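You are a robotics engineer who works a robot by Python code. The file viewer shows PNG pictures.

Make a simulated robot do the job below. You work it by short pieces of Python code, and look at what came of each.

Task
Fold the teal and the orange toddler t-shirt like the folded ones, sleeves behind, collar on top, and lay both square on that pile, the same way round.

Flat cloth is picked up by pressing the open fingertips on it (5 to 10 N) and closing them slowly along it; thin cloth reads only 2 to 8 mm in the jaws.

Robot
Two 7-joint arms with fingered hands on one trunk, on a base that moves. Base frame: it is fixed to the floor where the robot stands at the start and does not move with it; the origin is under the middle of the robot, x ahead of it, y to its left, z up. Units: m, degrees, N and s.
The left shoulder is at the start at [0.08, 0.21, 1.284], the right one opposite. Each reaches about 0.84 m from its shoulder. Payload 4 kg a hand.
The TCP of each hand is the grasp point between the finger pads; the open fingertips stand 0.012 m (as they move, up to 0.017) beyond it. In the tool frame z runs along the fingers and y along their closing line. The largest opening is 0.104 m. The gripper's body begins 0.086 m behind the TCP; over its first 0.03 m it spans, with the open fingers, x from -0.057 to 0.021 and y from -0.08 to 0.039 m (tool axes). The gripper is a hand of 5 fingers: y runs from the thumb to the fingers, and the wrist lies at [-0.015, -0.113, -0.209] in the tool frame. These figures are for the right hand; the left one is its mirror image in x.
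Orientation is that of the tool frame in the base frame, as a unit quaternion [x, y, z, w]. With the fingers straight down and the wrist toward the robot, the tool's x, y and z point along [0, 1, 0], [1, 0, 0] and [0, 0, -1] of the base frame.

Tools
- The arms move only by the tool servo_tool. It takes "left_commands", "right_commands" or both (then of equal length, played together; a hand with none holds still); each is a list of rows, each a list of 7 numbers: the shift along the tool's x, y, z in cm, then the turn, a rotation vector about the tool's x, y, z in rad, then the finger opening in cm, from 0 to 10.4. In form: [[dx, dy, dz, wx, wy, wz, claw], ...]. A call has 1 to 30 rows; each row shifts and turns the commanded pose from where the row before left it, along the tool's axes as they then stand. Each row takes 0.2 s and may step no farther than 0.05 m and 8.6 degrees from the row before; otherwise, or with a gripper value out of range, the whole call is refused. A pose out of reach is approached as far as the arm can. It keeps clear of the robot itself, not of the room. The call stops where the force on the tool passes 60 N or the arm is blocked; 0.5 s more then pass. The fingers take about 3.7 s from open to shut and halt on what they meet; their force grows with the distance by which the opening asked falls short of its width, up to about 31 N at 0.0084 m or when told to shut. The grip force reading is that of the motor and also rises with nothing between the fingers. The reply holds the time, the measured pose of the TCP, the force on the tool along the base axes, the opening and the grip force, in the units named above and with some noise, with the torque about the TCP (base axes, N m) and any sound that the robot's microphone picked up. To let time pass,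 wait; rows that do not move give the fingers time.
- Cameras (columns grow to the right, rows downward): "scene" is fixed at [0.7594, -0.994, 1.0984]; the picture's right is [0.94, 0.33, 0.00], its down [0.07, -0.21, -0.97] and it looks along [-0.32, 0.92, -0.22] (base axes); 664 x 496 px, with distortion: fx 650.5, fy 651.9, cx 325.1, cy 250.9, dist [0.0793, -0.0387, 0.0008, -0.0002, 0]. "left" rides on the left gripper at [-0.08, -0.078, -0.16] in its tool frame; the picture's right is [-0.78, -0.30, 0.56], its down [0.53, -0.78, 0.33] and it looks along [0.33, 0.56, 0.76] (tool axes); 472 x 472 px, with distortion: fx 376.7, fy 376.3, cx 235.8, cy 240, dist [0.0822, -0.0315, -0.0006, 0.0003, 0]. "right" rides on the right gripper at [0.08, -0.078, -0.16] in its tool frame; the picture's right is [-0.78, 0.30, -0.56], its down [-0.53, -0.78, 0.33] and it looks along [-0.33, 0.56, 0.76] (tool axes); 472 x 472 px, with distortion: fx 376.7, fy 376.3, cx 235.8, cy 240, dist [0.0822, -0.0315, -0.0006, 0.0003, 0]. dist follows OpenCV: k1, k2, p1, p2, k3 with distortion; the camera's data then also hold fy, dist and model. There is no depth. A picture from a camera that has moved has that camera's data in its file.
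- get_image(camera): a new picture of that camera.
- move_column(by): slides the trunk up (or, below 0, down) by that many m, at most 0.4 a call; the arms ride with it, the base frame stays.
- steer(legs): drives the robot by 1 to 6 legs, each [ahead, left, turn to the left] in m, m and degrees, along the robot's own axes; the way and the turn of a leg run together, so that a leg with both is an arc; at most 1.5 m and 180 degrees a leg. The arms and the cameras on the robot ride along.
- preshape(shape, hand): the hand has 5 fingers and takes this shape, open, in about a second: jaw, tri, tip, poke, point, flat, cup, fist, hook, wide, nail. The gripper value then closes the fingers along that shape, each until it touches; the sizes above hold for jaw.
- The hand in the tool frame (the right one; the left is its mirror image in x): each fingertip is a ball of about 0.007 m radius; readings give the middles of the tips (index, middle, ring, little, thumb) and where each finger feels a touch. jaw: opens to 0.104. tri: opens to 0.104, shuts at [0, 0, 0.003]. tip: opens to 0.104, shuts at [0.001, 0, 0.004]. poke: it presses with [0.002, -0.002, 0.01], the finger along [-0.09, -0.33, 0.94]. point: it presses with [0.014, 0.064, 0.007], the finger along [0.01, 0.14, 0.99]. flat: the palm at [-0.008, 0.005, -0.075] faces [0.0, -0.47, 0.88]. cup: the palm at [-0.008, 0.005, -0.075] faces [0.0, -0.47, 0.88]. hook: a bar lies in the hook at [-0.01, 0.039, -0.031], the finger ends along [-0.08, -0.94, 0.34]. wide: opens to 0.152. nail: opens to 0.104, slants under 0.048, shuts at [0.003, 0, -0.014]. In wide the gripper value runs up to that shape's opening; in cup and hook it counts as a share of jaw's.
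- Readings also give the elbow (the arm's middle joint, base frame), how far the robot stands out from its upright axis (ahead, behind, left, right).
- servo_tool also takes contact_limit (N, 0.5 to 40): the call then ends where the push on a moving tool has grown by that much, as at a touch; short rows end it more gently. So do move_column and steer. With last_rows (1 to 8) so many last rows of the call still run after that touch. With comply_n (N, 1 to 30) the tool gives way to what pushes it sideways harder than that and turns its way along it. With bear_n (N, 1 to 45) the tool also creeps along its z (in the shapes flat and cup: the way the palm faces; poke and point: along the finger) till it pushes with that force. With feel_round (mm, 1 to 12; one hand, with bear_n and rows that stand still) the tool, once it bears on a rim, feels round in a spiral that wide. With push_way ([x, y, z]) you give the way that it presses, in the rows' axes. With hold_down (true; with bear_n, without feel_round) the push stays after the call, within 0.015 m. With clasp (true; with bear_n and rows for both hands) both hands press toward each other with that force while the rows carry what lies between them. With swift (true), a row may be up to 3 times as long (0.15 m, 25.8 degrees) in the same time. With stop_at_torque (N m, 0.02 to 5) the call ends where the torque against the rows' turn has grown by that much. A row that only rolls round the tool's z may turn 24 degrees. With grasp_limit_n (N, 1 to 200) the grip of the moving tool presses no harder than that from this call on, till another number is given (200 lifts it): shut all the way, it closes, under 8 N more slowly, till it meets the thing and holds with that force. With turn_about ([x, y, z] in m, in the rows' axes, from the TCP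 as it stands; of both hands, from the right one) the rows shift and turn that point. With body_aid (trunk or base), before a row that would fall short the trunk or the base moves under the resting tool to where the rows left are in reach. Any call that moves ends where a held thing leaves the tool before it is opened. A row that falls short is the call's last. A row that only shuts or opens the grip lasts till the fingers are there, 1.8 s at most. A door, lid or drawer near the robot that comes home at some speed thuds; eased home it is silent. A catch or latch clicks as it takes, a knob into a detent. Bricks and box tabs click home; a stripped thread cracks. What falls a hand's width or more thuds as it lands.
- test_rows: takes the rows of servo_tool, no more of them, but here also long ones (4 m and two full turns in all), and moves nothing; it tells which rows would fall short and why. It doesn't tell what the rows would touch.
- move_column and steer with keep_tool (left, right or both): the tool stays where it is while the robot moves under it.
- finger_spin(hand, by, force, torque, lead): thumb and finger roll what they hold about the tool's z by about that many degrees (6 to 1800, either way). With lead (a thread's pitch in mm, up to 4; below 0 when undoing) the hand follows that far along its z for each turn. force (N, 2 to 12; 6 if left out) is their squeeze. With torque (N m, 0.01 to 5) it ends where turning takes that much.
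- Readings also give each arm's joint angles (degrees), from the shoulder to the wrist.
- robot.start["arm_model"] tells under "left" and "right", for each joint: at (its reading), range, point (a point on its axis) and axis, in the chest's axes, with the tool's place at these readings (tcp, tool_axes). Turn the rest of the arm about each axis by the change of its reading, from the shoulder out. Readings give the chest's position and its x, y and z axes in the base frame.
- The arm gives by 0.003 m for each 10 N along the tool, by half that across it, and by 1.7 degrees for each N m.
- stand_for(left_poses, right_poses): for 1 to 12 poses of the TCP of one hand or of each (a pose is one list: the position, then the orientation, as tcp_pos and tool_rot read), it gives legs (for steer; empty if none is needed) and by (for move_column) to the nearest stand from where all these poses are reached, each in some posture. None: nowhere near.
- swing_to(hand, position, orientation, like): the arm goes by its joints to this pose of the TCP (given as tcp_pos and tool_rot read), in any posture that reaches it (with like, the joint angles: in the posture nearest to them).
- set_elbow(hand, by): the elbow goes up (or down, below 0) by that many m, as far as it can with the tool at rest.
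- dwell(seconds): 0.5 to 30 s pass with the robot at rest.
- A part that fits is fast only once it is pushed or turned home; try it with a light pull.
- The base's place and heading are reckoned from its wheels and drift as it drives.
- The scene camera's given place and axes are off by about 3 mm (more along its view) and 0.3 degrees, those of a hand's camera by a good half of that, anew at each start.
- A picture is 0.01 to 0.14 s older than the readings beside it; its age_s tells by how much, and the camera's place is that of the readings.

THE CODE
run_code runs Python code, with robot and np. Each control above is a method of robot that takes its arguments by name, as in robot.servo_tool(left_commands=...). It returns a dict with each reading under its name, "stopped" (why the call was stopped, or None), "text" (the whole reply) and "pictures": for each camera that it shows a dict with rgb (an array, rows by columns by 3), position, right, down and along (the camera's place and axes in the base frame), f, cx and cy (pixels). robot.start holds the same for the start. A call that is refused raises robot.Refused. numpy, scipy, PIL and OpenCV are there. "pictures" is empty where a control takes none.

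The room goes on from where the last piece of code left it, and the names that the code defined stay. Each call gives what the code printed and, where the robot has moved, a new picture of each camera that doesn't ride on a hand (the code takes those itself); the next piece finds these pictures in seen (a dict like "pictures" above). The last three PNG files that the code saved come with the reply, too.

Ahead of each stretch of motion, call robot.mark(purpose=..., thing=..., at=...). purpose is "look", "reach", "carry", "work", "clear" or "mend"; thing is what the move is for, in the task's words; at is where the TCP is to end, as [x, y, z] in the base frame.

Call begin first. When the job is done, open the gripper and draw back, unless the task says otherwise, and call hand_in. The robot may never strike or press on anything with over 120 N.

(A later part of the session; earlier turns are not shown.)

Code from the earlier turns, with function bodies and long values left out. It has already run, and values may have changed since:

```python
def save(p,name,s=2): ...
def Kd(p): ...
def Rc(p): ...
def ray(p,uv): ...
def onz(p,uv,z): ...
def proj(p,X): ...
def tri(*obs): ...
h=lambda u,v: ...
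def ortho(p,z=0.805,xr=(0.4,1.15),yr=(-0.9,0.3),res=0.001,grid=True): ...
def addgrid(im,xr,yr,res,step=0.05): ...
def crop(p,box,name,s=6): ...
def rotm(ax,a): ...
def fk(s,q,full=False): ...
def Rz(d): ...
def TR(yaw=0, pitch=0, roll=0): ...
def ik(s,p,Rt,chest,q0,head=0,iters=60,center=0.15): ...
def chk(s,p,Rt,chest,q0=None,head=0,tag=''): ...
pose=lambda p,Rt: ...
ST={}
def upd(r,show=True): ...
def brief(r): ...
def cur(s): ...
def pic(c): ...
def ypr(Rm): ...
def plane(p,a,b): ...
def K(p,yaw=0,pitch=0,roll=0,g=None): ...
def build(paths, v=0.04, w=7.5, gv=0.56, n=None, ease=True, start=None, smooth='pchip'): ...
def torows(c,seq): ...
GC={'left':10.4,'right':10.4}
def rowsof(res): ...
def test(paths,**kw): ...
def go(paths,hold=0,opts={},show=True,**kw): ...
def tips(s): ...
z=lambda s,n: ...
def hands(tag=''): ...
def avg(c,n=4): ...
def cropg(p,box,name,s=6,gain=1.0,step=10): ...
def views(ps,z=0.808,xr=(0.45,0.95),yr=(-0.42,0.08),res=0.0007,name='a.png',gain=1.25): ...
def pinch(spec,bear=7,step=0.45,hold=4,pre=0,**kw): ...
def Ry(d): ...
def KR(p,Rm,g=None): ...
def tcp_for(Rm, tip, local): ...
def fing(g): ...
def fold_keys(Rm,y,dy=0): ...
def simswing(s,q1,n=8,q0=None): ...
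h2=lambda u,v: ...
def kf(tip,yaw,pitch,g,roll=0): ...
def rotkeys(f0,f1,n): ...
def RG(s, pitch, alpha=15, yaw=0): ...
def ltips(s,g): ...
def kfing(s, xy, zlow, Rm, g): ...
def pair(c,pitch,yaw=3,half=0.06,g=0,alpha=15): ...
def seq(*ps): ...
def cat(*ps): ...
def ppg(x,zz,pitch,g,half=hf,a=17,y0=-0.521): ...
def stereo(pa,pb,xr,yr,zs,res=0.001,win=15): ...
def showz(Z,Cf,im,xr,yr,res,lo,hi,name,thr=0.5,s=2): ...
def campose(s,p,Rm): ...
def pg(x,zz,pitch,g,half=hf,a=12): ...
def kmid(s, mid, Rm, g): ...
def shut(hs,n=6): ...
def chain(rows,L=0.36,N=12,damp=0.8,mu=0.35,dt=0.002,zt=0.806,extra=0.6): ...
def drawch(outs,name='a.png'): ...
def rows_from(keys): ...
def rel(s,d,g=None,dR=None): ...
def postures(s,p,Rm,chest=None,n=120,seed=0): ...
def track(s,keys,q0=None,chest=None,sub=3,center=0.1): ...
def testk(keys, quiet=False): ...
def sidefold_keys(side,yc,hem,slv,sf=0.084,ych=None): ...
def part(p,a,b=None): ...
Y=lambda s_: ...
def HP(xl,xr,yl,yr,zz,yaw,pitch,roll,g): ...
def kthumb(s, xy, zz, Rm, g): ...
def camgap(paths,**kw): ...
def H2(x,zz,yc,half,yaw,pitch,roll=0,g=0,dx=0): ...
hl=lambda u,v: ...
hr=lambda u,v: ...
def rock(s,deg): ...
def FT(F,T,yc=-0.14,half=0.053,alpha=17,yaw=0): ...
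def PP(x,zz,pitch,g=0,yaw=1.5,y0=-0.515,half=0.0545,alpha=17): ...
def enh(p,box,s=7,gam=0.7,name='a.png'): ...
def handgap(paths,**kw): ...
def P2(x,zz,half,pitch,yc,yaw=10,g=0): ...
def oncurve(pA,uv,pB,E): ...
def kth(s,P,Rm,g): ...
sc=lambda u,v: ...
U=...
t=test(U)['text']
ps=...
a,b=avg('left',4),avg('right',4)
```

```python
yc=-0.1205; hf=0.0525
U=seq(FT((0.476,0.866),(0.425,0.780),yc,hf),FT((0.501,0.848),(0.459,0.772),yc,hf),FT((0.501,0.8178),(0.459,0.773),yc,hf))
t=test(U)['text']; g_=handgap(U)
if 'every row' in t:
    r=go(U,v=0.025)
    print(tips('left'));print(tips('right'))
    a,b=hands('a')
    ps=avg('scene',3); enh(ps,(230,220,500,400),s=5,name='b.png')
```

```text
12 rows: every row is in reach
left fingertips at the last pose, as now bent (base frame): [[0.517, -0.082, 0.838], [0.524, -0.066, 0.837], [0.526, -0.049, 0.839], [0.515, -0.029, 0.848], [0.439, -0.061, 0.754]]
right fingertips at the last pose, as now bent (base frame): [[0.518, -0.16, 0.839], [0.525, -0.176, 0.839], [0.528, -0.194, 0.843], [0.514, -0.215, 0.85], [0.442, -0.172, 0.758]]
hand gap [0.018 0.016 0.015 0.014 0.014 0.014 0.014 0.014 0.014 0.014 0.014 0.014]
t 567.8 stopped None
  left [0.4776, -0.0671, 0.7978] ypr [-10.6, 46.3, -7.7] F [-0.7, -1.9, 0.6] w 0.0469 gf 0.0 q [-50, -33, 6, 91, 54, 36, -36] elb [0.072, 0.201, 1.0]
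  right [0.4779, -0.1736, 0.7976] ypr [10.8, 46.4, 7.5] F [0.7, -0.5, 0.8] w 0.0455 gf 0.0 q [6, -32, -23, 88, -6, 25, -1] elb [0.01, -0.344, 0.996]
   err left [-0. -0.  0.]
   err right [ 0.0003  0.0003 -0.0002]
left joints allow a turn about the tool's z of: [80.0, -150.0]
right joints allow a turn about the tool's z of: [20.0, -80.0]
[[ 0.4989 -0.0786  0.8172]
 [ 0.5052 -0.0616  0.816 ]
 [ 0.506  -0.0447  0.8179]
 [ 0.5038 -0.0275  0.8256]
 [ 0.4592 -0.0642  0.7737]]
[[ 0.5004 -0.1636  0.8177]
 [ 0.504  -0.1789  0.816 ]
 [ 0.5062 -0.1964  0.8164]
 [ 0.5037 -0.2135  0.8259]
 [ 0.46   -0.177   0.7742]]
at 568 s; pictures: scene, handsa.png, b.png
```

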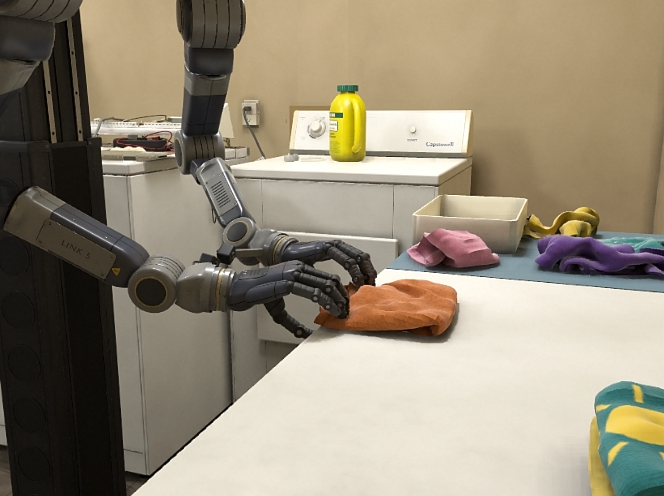

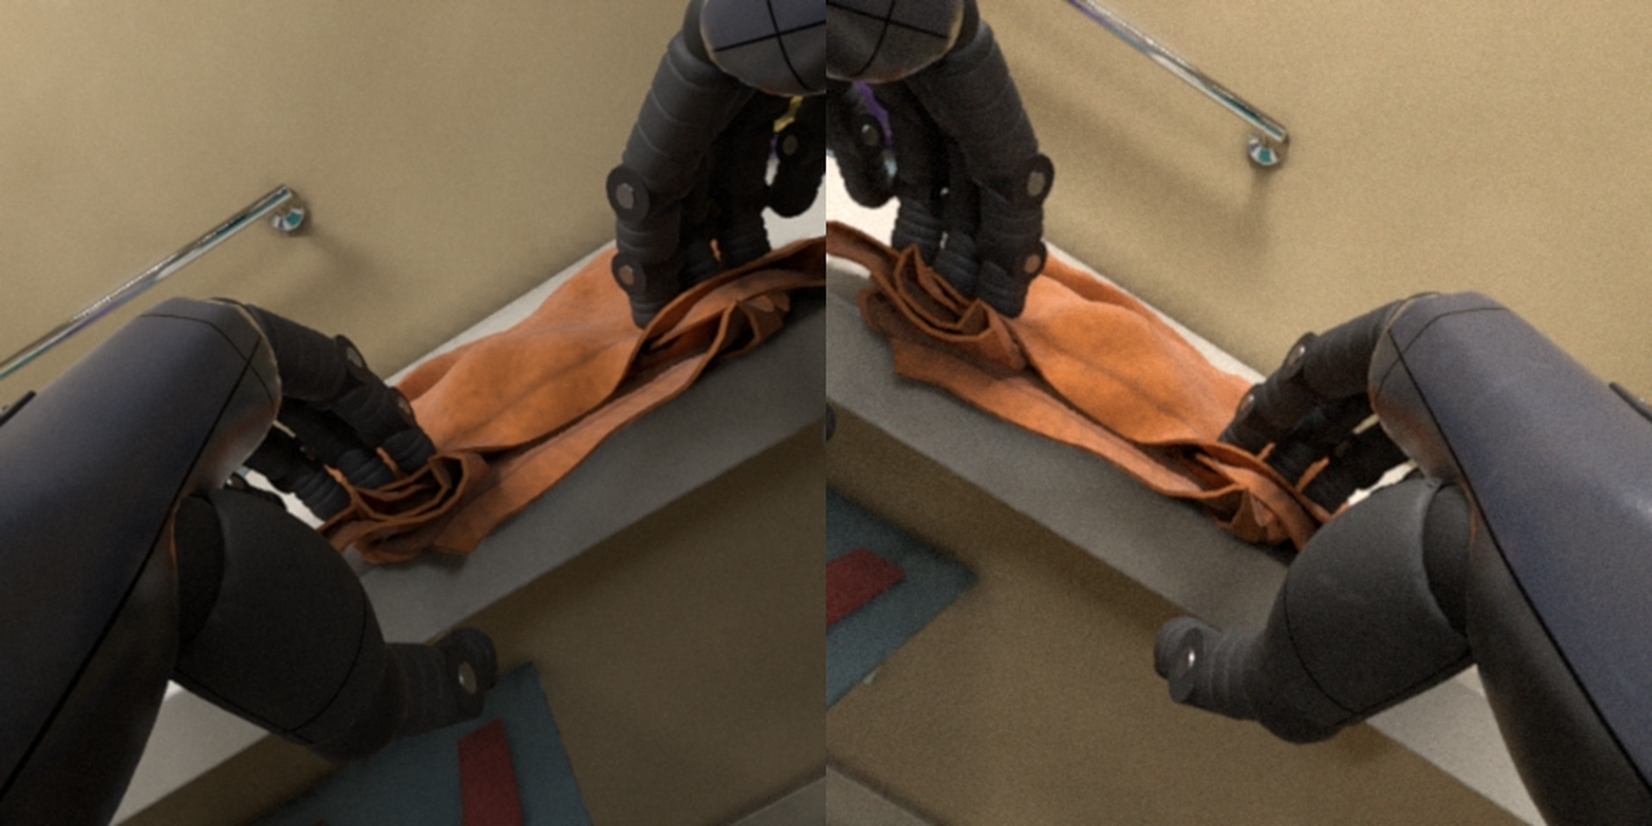

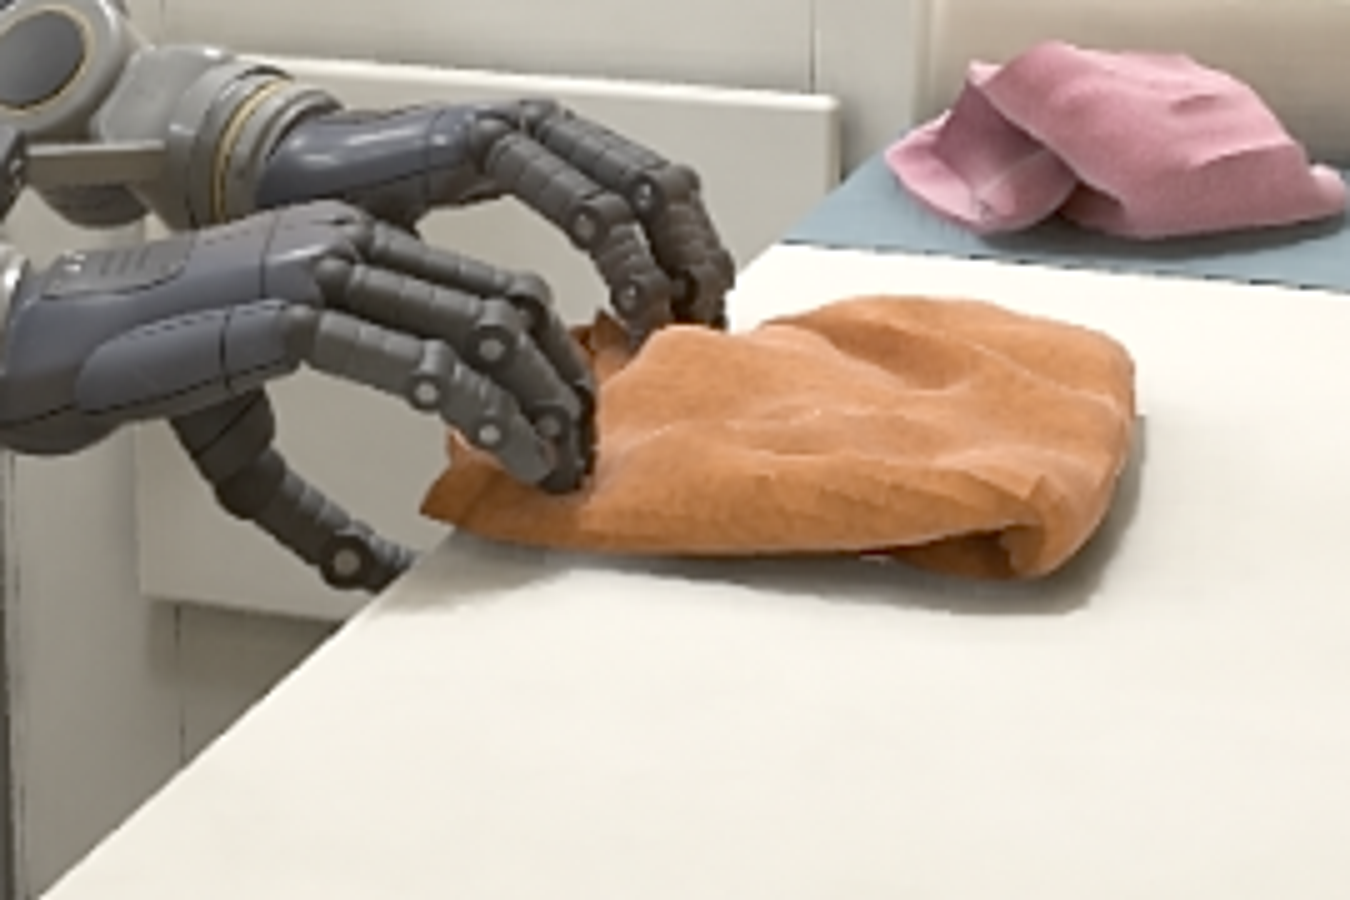

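```python
U=seq(FT((0.479,0.817),(0.457,0.777),yc,hf),FT((0.465,0.814),(0.455,0.790),yc,hf))
t=test(U)['text']
if 'every row' in t:
    r=go(U,v=0.012)
    print(tips('left'));print(tips('right'))
    a,b=hands('a')
    ps=avg('scene',3); enh(ps,(230,220,500,400),s=5,name='b.png')
```

```text
8 rows: every row is in reach
left fingertips at the last pose, as now bent (base frame): [[0.47, -0.078, 0.83], [0.475, -0.062, 0.83], [0.477, -0.046, 0.833], [0.472, -0.028, 0.84], [0.448, -0.065, 0.774]]
right fingertips at the last pose, as now bent (base frame): [[0.47, -0.164, 0.83], [0.475, -0.181, 0.83], [0.476, -0.197, 0.832], [0.471, -0.215, 0.839], [0.447, -0.178, 0.774]]
t 570.2 stopped None
  left [0.4565, -0.0681, 0.8037] ypr [-19.0, 66.3, 2.3] F [-0.1, -2.4, 1.5] w 0.0129 gf 12.3 q [-57, -28, 3, 72, 40, 67, -28] elb [0.1, 0.195, 0.985]
  right [0.457, -0.1747, 0.8046] ypr [18.6, 66.7, -1.7] F [0.7, 0.7, 1.4] w 0.0142 gf 19.5 q [7, -28, -23, 69, -7, 60, -6] elb [0.028, -0.344, 0.984]
   err left [-0.0004 -0.001   0.0003]
   err right [ 0.0001 -0.0008  0.0012]
left joints allow a turn about the tool's z of: [270.0, -170.0]
right joints allow a turn about the tool's z of: [40.0, -140.0]
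[[ 0.4629 -0.0749  0.8154]
 [ 0.4674 -0.0583  0.8139]
 [ 0.468  -0.0437  0.813 ]
 [ 0.4625 -0.0248  0.8193]
 [ 0.4532 -0.0678  0.7986]]
[[ 0.463  -0.1657  0.8158]
 [ 0.4679 -0.1838  0.8165]
 [ 0.4683 -0.199   0.8154]
 [ 0.4637 -0.2169  0.8221]
 [ 0.4542 -0.1735  0.8021]]
at 571 s; pictures: scene, handsa.png, b.png
```

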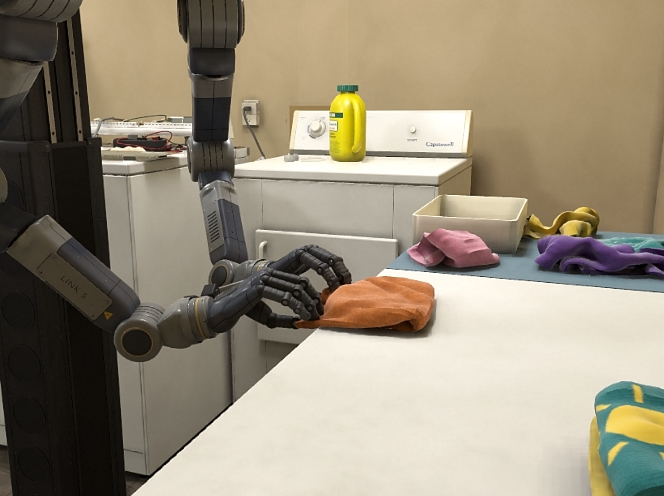

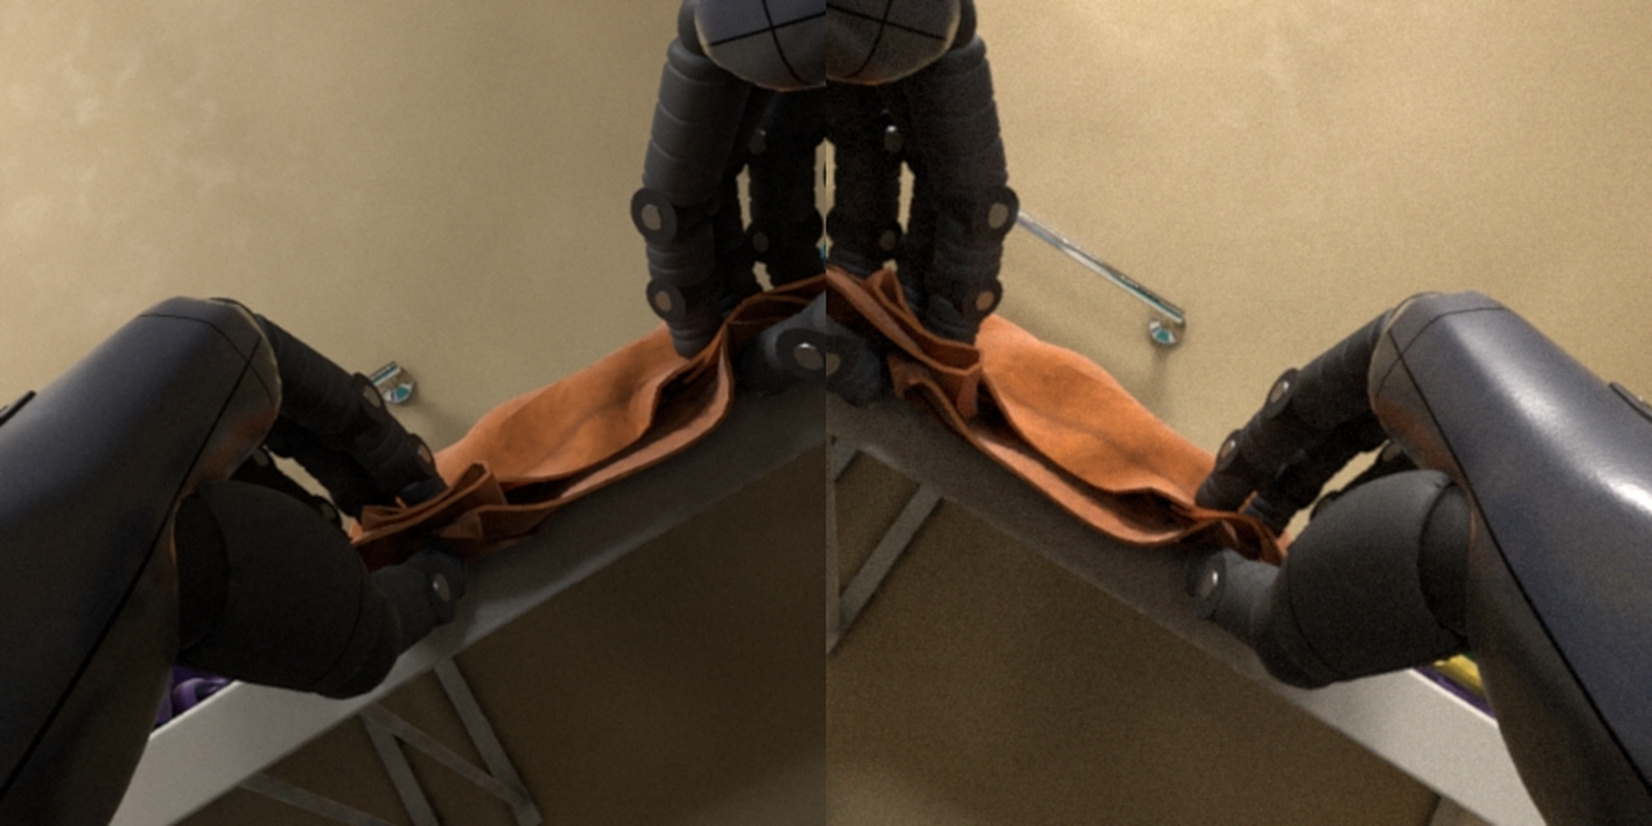

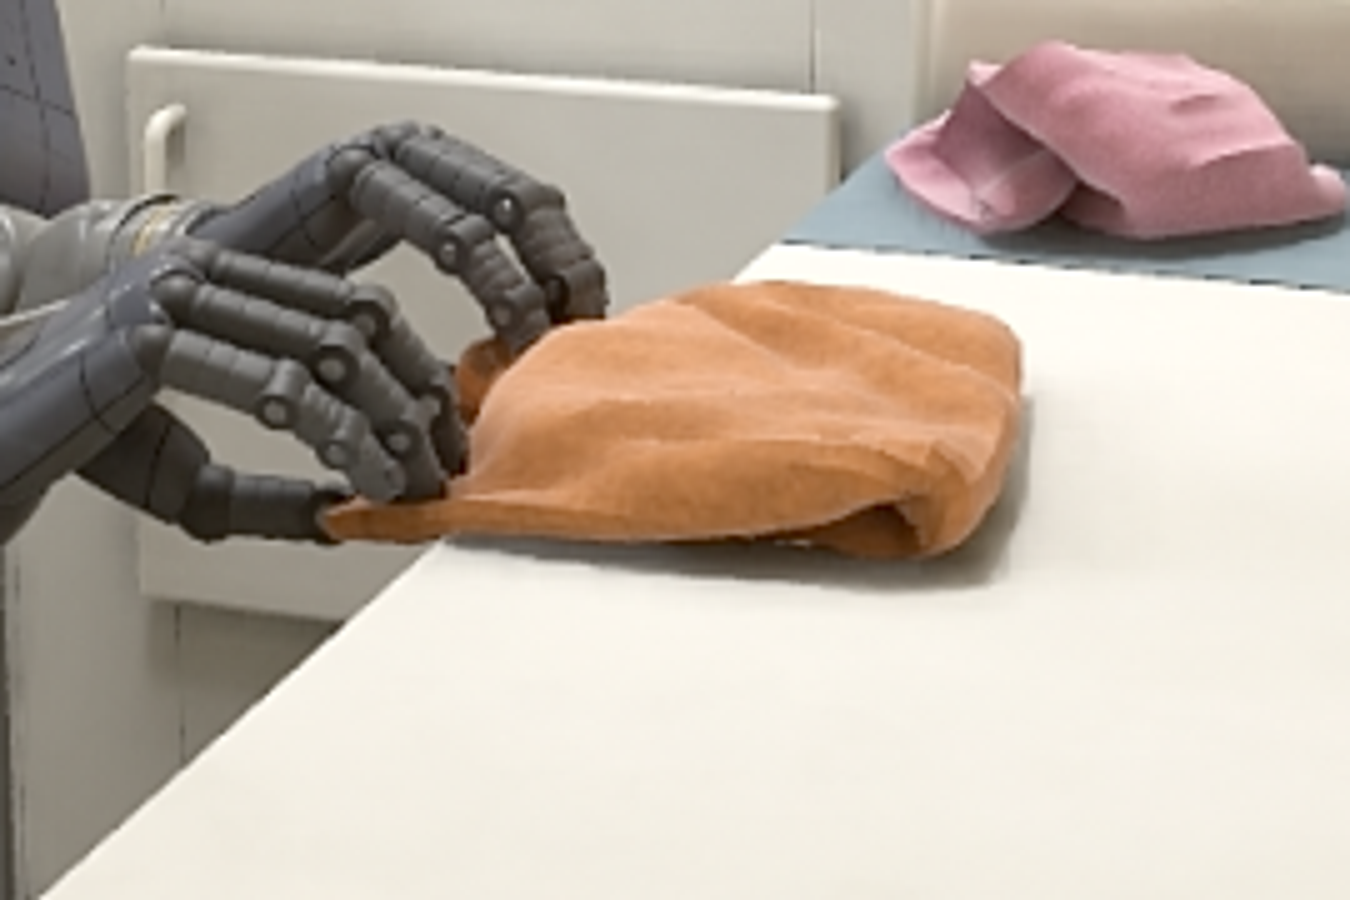

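```python
r=shut(['left','right'],4)
robot.mark(purpose='carry',thing='folded orange t-shirt to the pile',at=[0.95,-0.57,0.905])
yc=-0.121
U=seq(pair((0.462,yc,0.85),56,0,0.0535,0,17),pair((0.505,yc,0.925),40,0,0.054,0,17),pair((0.575,yc,0.99),24,0,0.054,0,17),pair((0.62,yc,1.075),14,0,0.054,0,17))
t=test(U)['text']; g_=handgap(U)
if 'every row' in t and min(ST['left_grip_width'],ST['right_grip_width'])>0.004:
    r=go(U,v=0.035)
    a,b=hands('a')
    ps=avg('scene',3); enh(ps,(330,80,560,340),s=4,name='b.png')
```

```text
t 572.6 stopped None
  left [0.456, -0.0674, 0.8038] ypr [-19.1, 66.3, 2.5] F [-0.6, -2.4, 1.8] w 0.006 gf 30.8 q [-57, -28, 3, 72, 40, 67, -28] elb [0.1, 0.195, 0.985]
  right [0.4567, -0.174, 0.8053] ypr [18.7, 66.8, -1.9] F [-0.6, 0.3, 2.1] w 0.0039 gf 30.7 q [7, -28, -23, 70, -7, 60, -6] elb [0.028, -0.344, 0.984]
10 rows: every row is in reach
left fingertips at the last pose, as now bent (base frame): [[0.634, -0.069, 1.075], [0.634, -0.059, 1.071], [0.633, -0.041, 1.068], [0.634, -0.023, 1.077], [0.616, -0.064, 1.071]]
right fingertips at the last pose, as now bent (base frame): [[0.632, -0.167, 1.072], [0.636, -0.184, 1.068], [0.632, -0.202, 1.066], [0.633, -0.22, 1.074], [0.617, -0.176, 1.069]]
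hand gap [0.013 0.014 0.014 0.015 0.015 0.015 0.015 0.015 0.015 0.015]
at 573 s; pictures: scene
```

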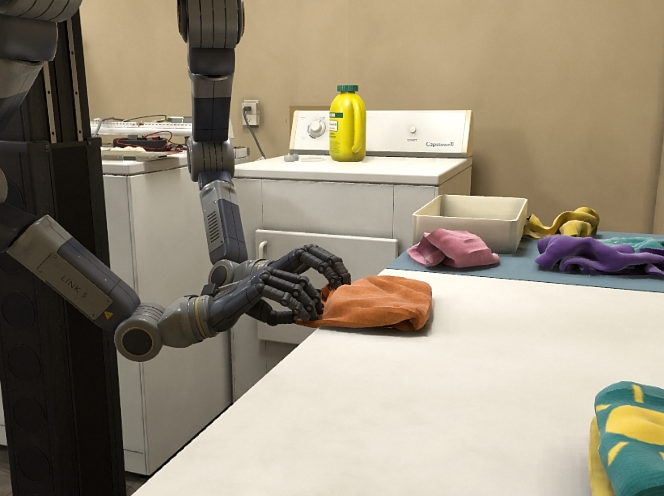

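```python
a,b=avg('left',4),avg('right',4)
enh(a,(180,150,472,360),s=4,gam=0.5,name='a.png'); enh(b,(0,150,292,360),s=4,gam=0.5,name='b.png')
print(tips('left'));print(tips('right'))
```

```text
[[ 0.4632 -0.0705  0.814 ]
 [ 0.4655 -0.0602  0.8105]
 [ 0.4672 -0.0427  0.8089]
 [ 0.4598 -0.025   0.8155]
 [ 0.4555 -0.0659  0.798 ]]
[[ 0.4622 -0.1656  0.8139]
 [ 0.4673 -0.1825  0.8137]
 [ 0.4663 -0.2006  0.8095]
 [ 0.4606 -0.2176  0.8158]
 [ 0.4554 -0.1726  0.8   ]]
at 573 s; pictures: a.png, b.png
```

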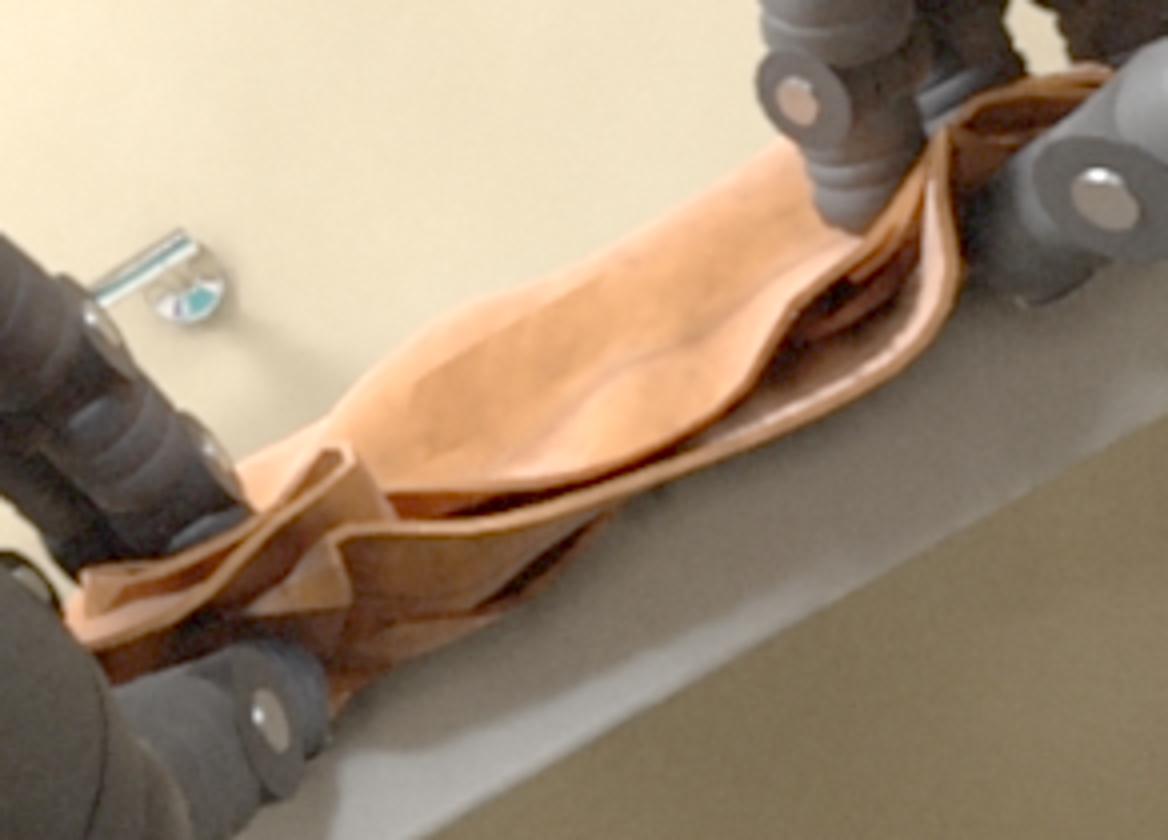

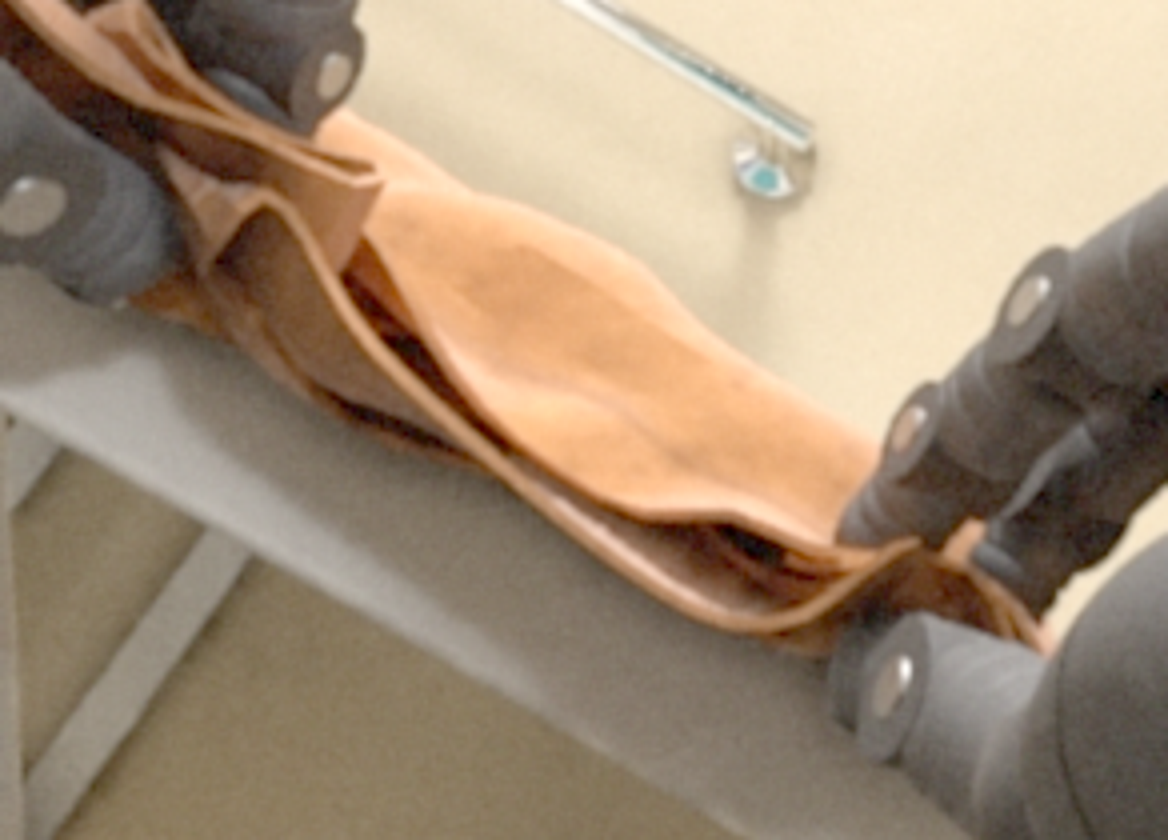

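```python
r=go(U,v=0.035)
a,b=hands('a')
ps=avg('scene',3); enh(ps,(330,80,560,340),s=4,name='b.png')
```

```text
t 576.9 stopped None
  left [0.6224, -0.0661, 1.0739] ypr [-7.7, 14.7, -13.6] F [1.2, -1.3, -1.9] w 0.0033 gf 31.2 q [12, 34, -24, 116, 18, -92, 21] elb [0.336, 0.102, 0.982]
  right [0.6226, -0.1764, 1.0709] ypr [7.2, 14.3, 13.7] F [-0.5, -0.5, 0.2] w 0.0036 gf 30.7 q [10, 39, -36, 112, 15, -90, 34] elb [0.356, -0.402, 0.998]
   err left [ 0.0024  0.0009 -0.0011]
   err right [ 0.0026 -0.0014 -0.0041]
left joints allow a turn about the tool's z of: [210.0, -200.0]
right joints allow a turn about the tool's z of: [190.0, -210.0]
at 577 s; pictures: scene, handsa.png, b.png
```

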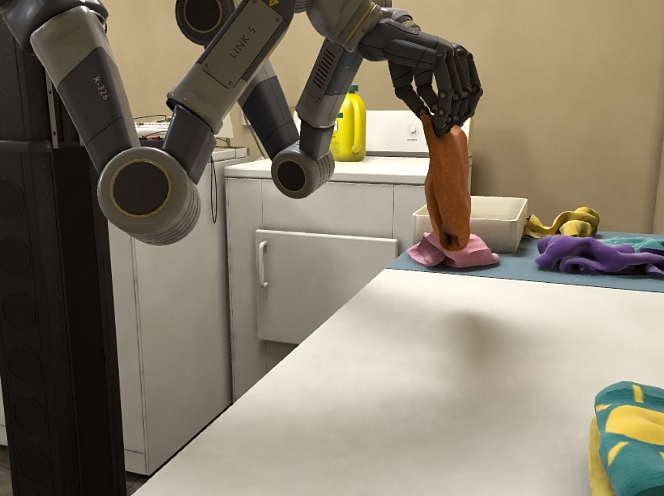

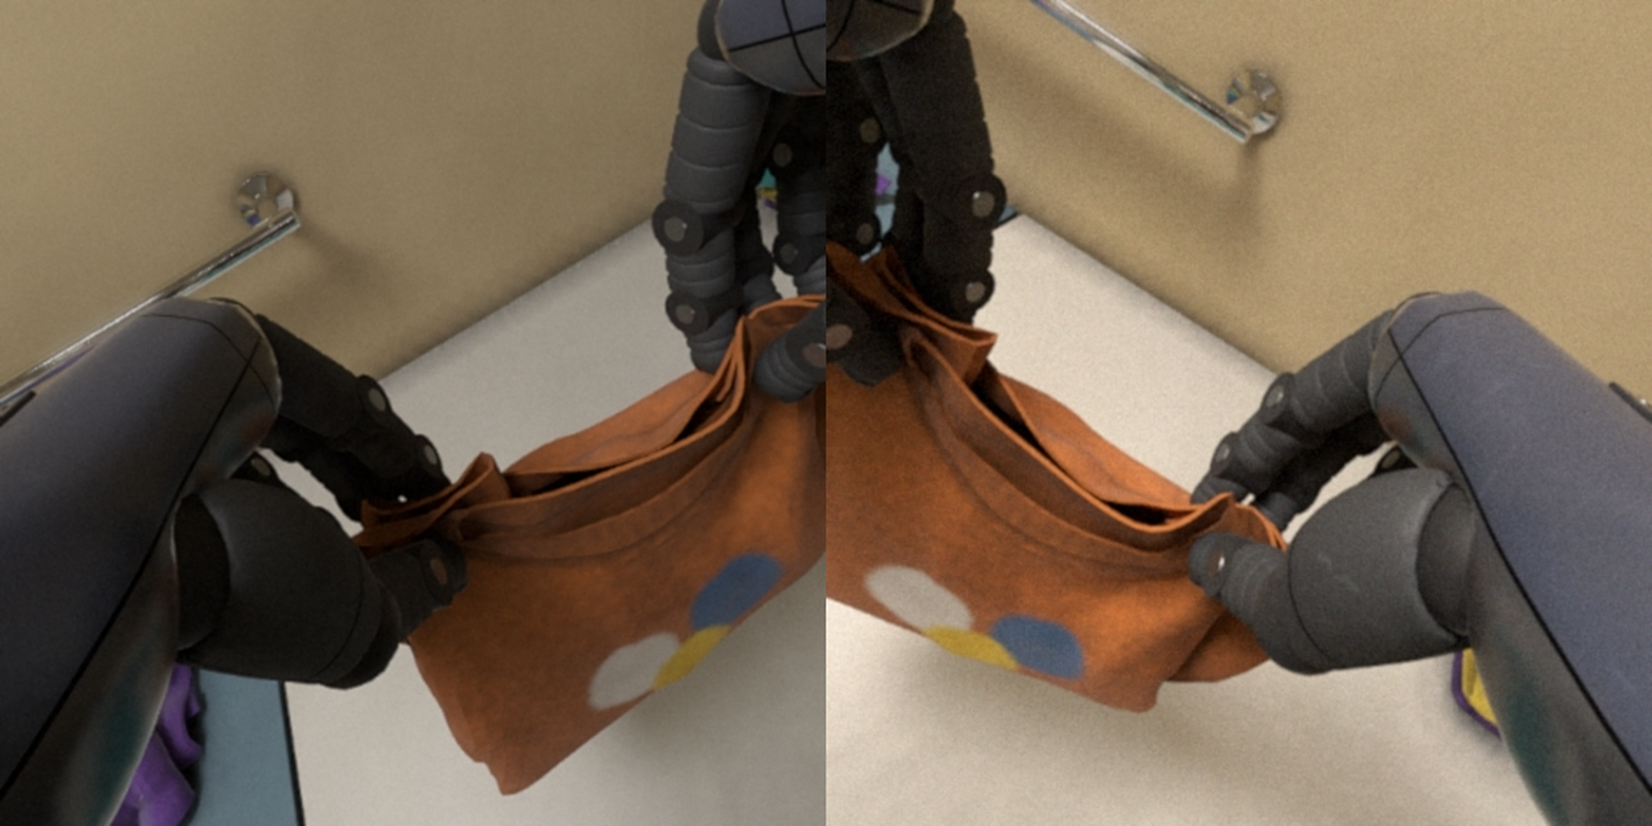

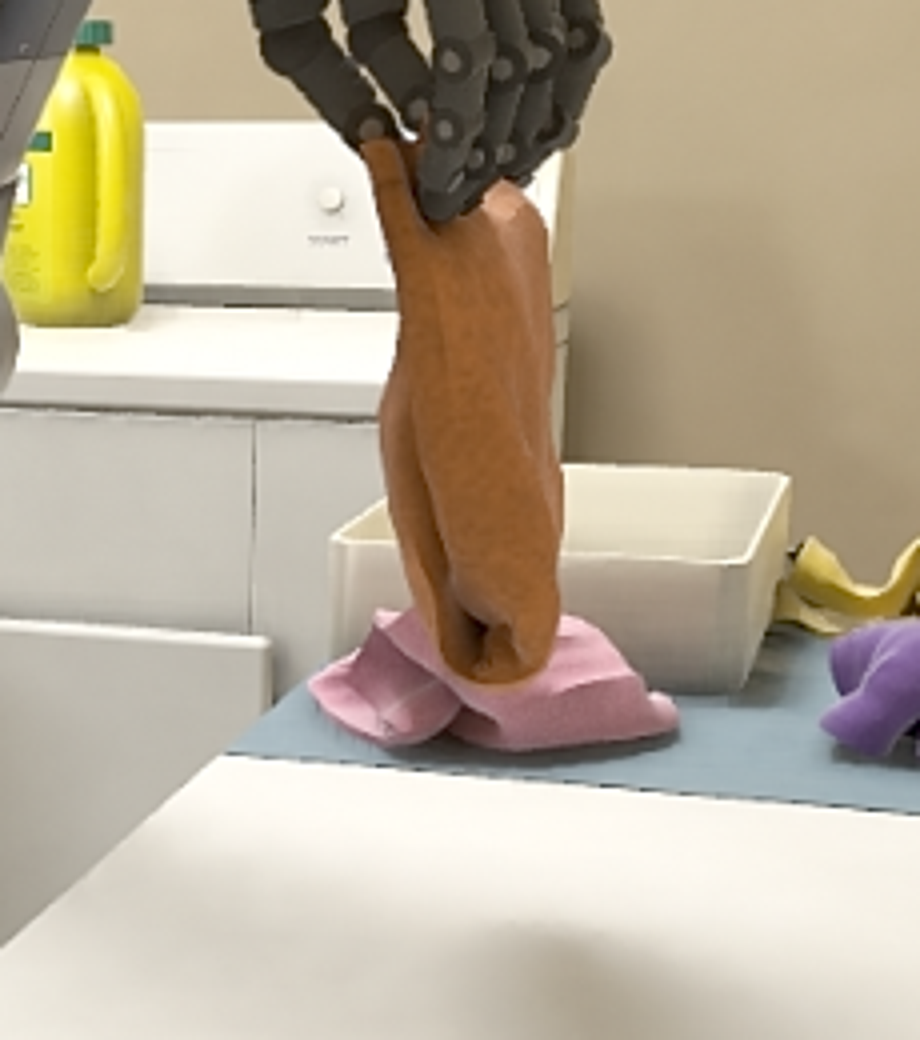

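```python
sc=lambda u,v:(330+(u+0.5)/4-0.5,80+(v+0.5)/4-0.5)
def ony(p,uv,y):
    o,v=ray(p,uv); return o+v*(y-o[1])/v[1]
print('bottom',ony(ps,sc(495,686),-0.20).round(3),'front',ony(ps,sc(382,420),-0.19).round(3),'back',ony(ps,sc(560,560),-0.19).round(3),'top corner',ony(ps,sc(365,142),-0.21).round(3))
print('L bottom corner',onz(a,hl(507,793),0.93).round(3),'R bottom corner',onz(b,hr(1145,712),0.93).round(3))
print('print centre',tri((a,hl(690,655)),(b,hr(970,648))))
print('collar tips',tri((a,hl(455,520)),(b,hr(915,335))),tri((a,hl(745,318)),(b,hr(1228,497))))
r=upd(robot.steer(legs=[[0.233,-0.175,0]])); print(r['robot x, y, heading'],r['chest position'])
a,b=hands('a')
```

```text
bottom [ 0.651 -0.2    0.919] front [ 0.611 -0.19   0.998] back [ 0.668 -0.19   0.957] top corner [ 0.607 -0.21   1.082]
L bottom corner [ 0.608 -0.03   0.93 ] R bottom corner [ 0.635 -0.197  0.93 ]
print centre (array([ 0.61017151, -0.12155949,  0.95436541]), [0.0013, 0.0013])
collar tips (array([ 0.6158114 , -0.07740379,  1.08584403]), [0.0016, 0.0016]) (array([ 0.61755863, -0.16773067,  1.0927783 ]), [0.0011, 0.0011])
t 579.6 stopped None
  left [0.8539, -0.2443, 1.0732] ypr [-7.7, 14.6, -13.5] F [0.3, -2.5, -3.1] w 0.0033 gf 30.9 q [12, 34, -24, 116, 18, -92, 21] elb [0.567, -0.076, 0.983]
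  right [0.8542, -0.3546, 1.0702] ypr [7.3, 14.2, 13.7] F [-0.5, -0.3, 1.1] w 0.0036 gf 30.8 q [10, 39, -36, 112, 15, -90, 34] elb [0.586, -0.579, 0.998]
[0.3308, -0.3254, -0.4] [0.3396, -0.324, 1.2402]
at 580 s; pictures: scene, handsa.png
```

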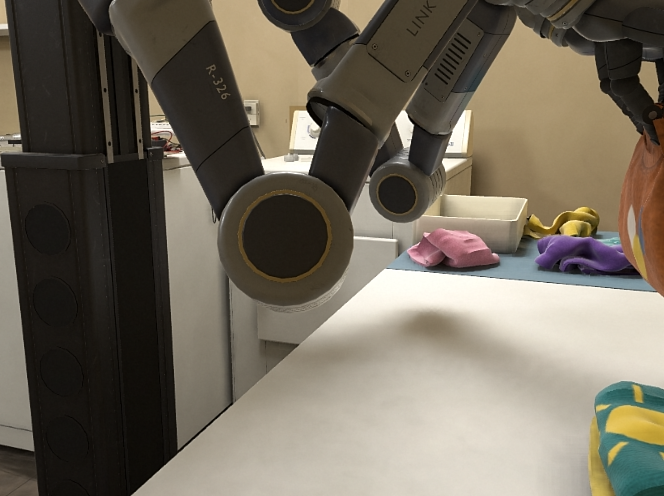

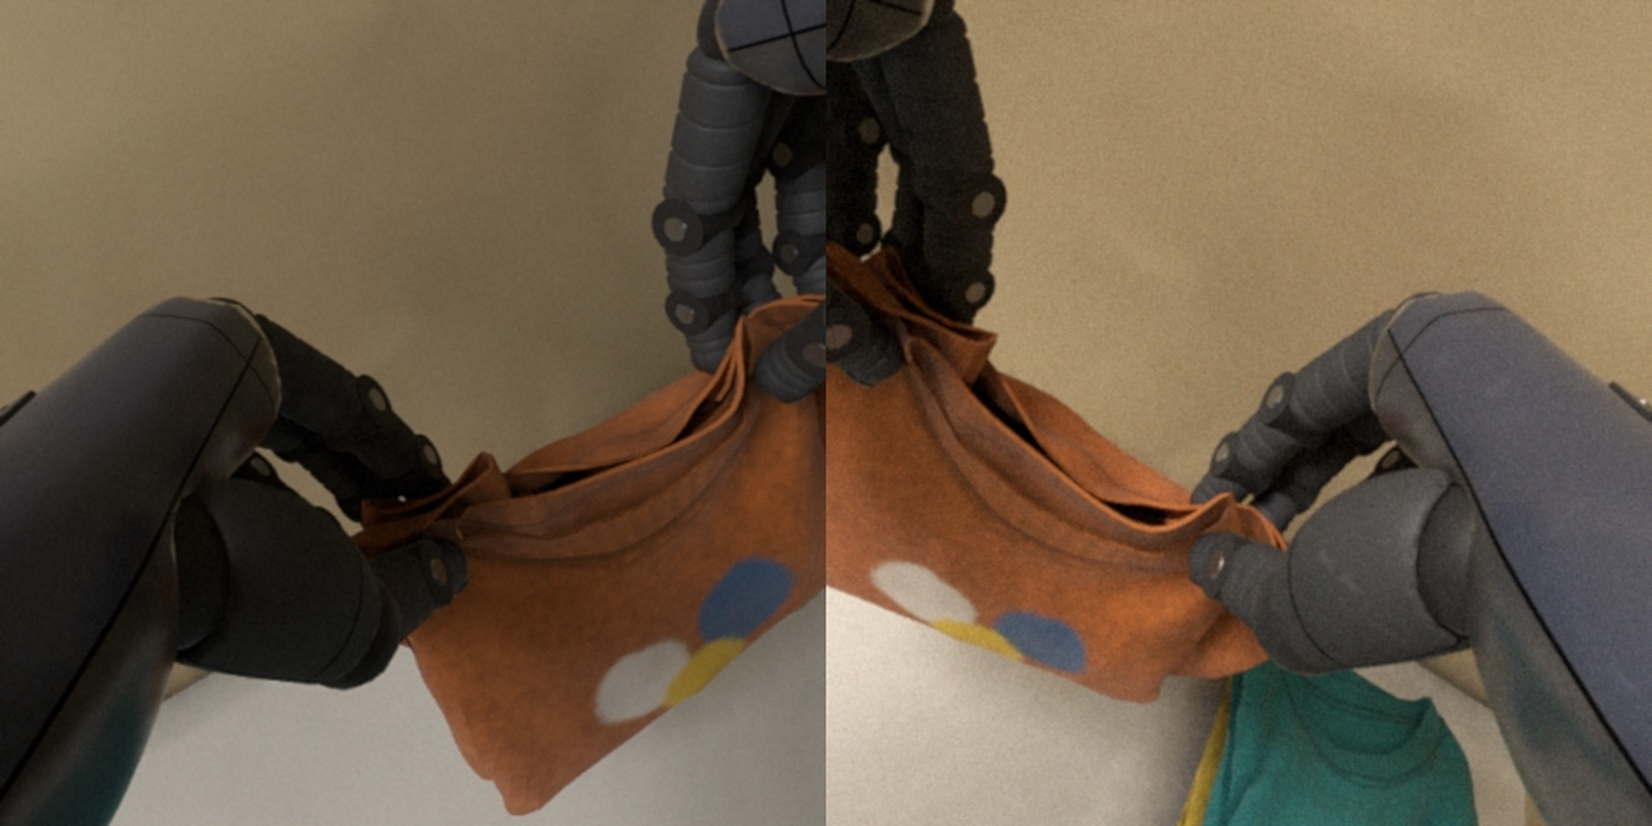

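```python
U=seq(pair((0.80,-0.385,1.085),12,1,0.054,0,17))
t=test(U)['text']
if 'every row' in t:
    r=go(U,v=0.03)
    a,b=hands('a')
    a,b=avg('left',3),avg('right',3)
    views([b],z=0.83,xr=(0.74,1.10),yr=(-0.68,-0.33),res=0.0004,name='a.png',gain=1.3)
```

```text
5 rows: every row is in reach
left fingertips at the last pose, as now bent (base frame): [[0.807, -0.339, 1.087], [0.808, -0.323, 1.082], [0.805, -0.305, 1.081], [0.807, -0.287, 1.089], [0.791, -0.332, 1.083]]
right fingertips at the last pose, as now bent (base frame): [[0.808, -0.429, 1.086], [0.813, -0.446, 1.082], [0.809, -0.464, 1.081], [0.812, -0.481, 1.089], [0.794, -0.437, 1.083]]
t 582.4 stopped None
  left [0.7965, -0.3306, 1.0858] ypr [-6.7, 12.7, -13.6] F [0.6, -1.5, -1.8] w 0.0033 gf 30.8 q [-3, 38, -31, 120, 5, -102, 38] elb [0.589, -0.115, 0.994]
  right [0.7994, -0.4385, 1.0857] ypr [8.6, 13.2, 13.7] F [-0.3, 0.6, 0.1] w 0.0036 gf 31.0 q [23, 34, -30, 126, 27, -100, 22] elb [0.5519, -0.606, 0.983]
   err left [-0.0026  0.0004  0.0008]
   err right [-0.0015  0.0005  0.0007]
left joints allow a turn about the tool's z of: [230.0, -20.0]
right joints allow a turn about the tool's z of: [30.0, -220.0]
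at 583 s; pictures: scene, handsa.png, a.png
```

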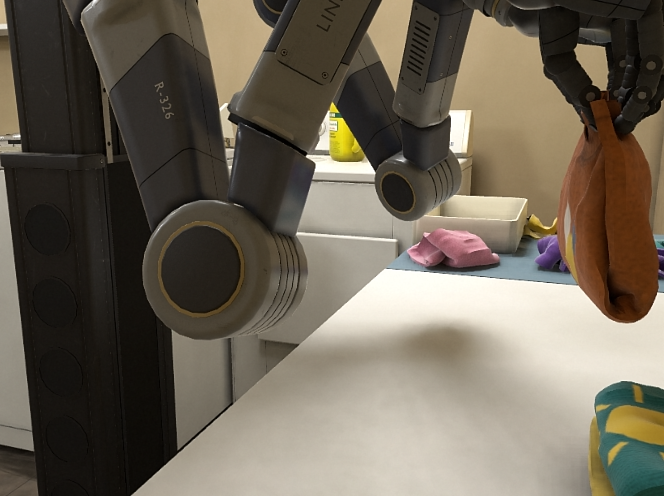

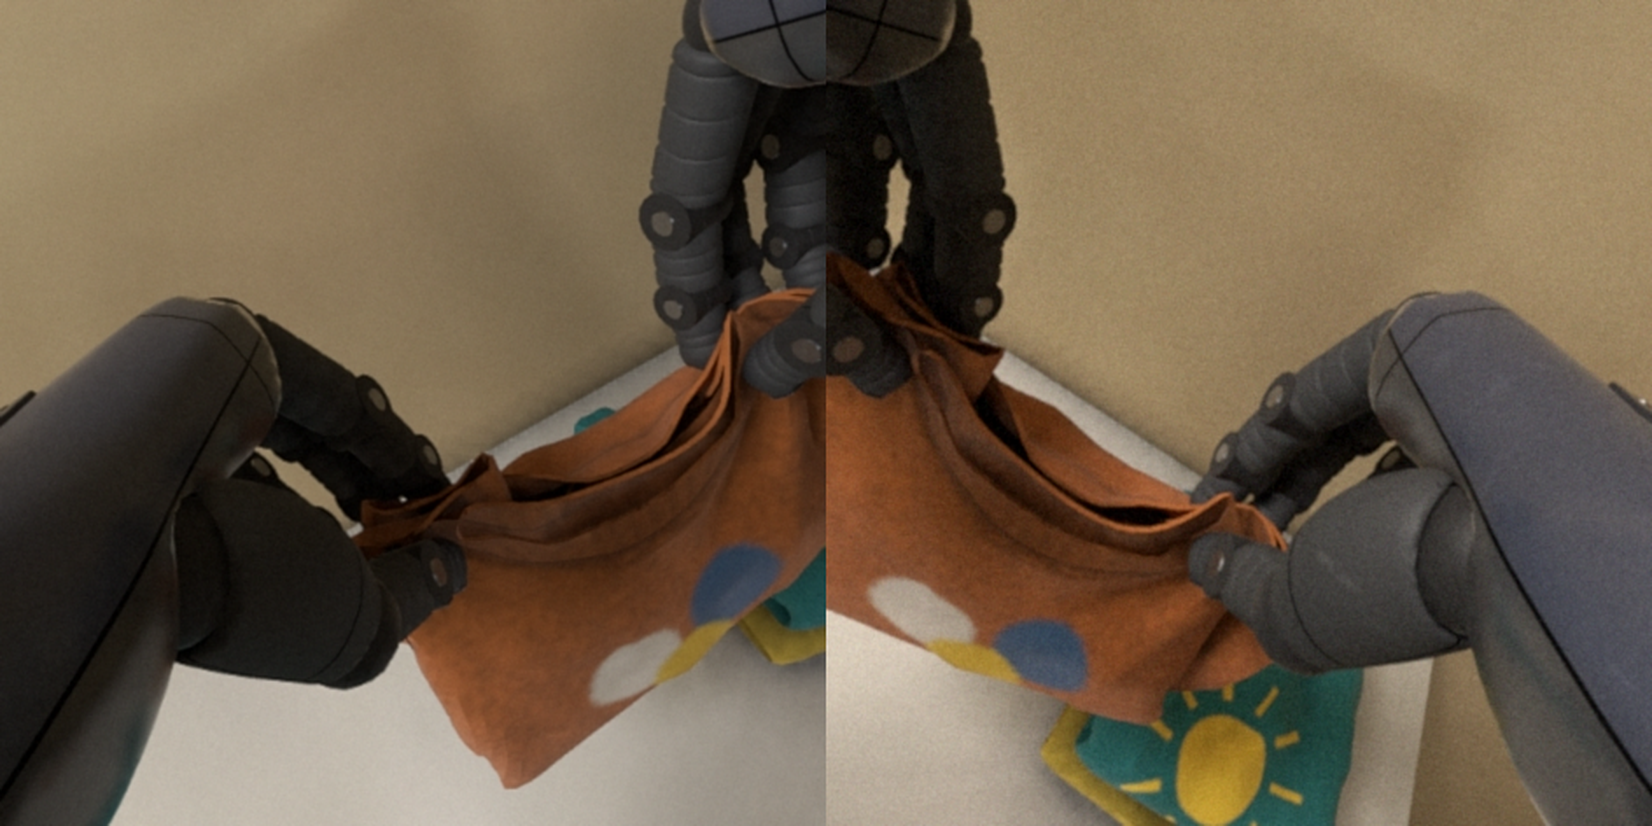

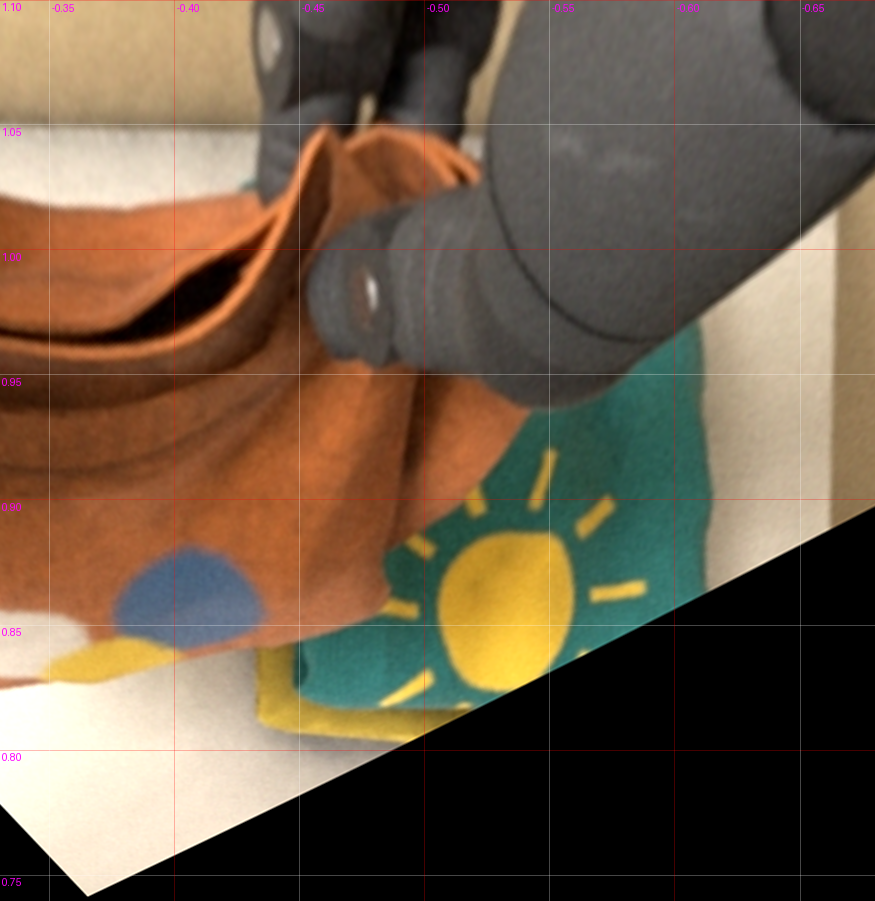

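```python
y0=-0.518
U=seq(PP(0.805,1.078,12,0,1.5,y0,0.054),PP(0.805,1.04,10,0,1.5,y0,0.054),PP(0.810,1.024,9,0,1.5,y0,0.054))
V=seq(PP(0.856,1.010,4,0,1.5,y0,0.054),PP(0.903,0.974,-4,0,1.5,y0,0.054),PP(0.938,0.930,-11,0,1.5,y0,0.054),PP(0.952,0.900,-16,0,1.5,y0,0.054))
t=test(cat(U,V))['text']; handgap(cat(U,V))
if 'every row' in t:
    r=go(U,v=0.025)
    a,b=hands('a')
    ps=avg('scene',3); enh(ps,(504,200,664,496),s=3,name='b.png')
```

```text
12 rows: every row is in reach
left fingertips at the last pose, as now bent (base frame): [[0.962, -0.472, 0.897], [0.96, -0.455, 0.893], [0.957, -0.438, 0.893], [0.962, -0.419, 0.899], [0.946, -0.465, 0.902]]
right fingertips at the last pose, as now bent (base frame): [[0.96, -0.561, 0.896], [0.963, -0.579, 0.891], [0.958, -0.597, 0.891], [0.965, -0.614, 0.897], [0.946, -0.57, 0.9]]
hand gap [0.015 0.015 0.015 0.015 0.015 0.015 0.015 0.015 0.015 0.015 0.015 0.015]
t 586.3 stopped None
  left [0.8101, -0.4665, 1.0258] ypr [-6.1, 10.2, -14.3] F [0.0, -0.1, -1.1] w 0.0033 gf 31.0 q [-20, 42, -37, 96, -4, -90, 55] elb [0.597, -0.168, 1.006]
  right [0.8114, -0.5738, 1.0254] ypr [9.0, 9.8, 14.1] F [-0.4, 0.1, -0.8] w 0.0036 gf 31.2 q [42, 27, -20, 114, 42, -96, -6] elb [0.497, -0.62, 0.965]
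   err left [ 0.0015 -0.      0.0018]
   err right [-0.      0.0006  0.0014]
left joints allow a turn about the tool's z of: [220.0, -50.0]
right joints allow a turn about the tool's z of: [50.0, -190.0]
at 587 s; pictures: scene, handsa.png, b.png
```

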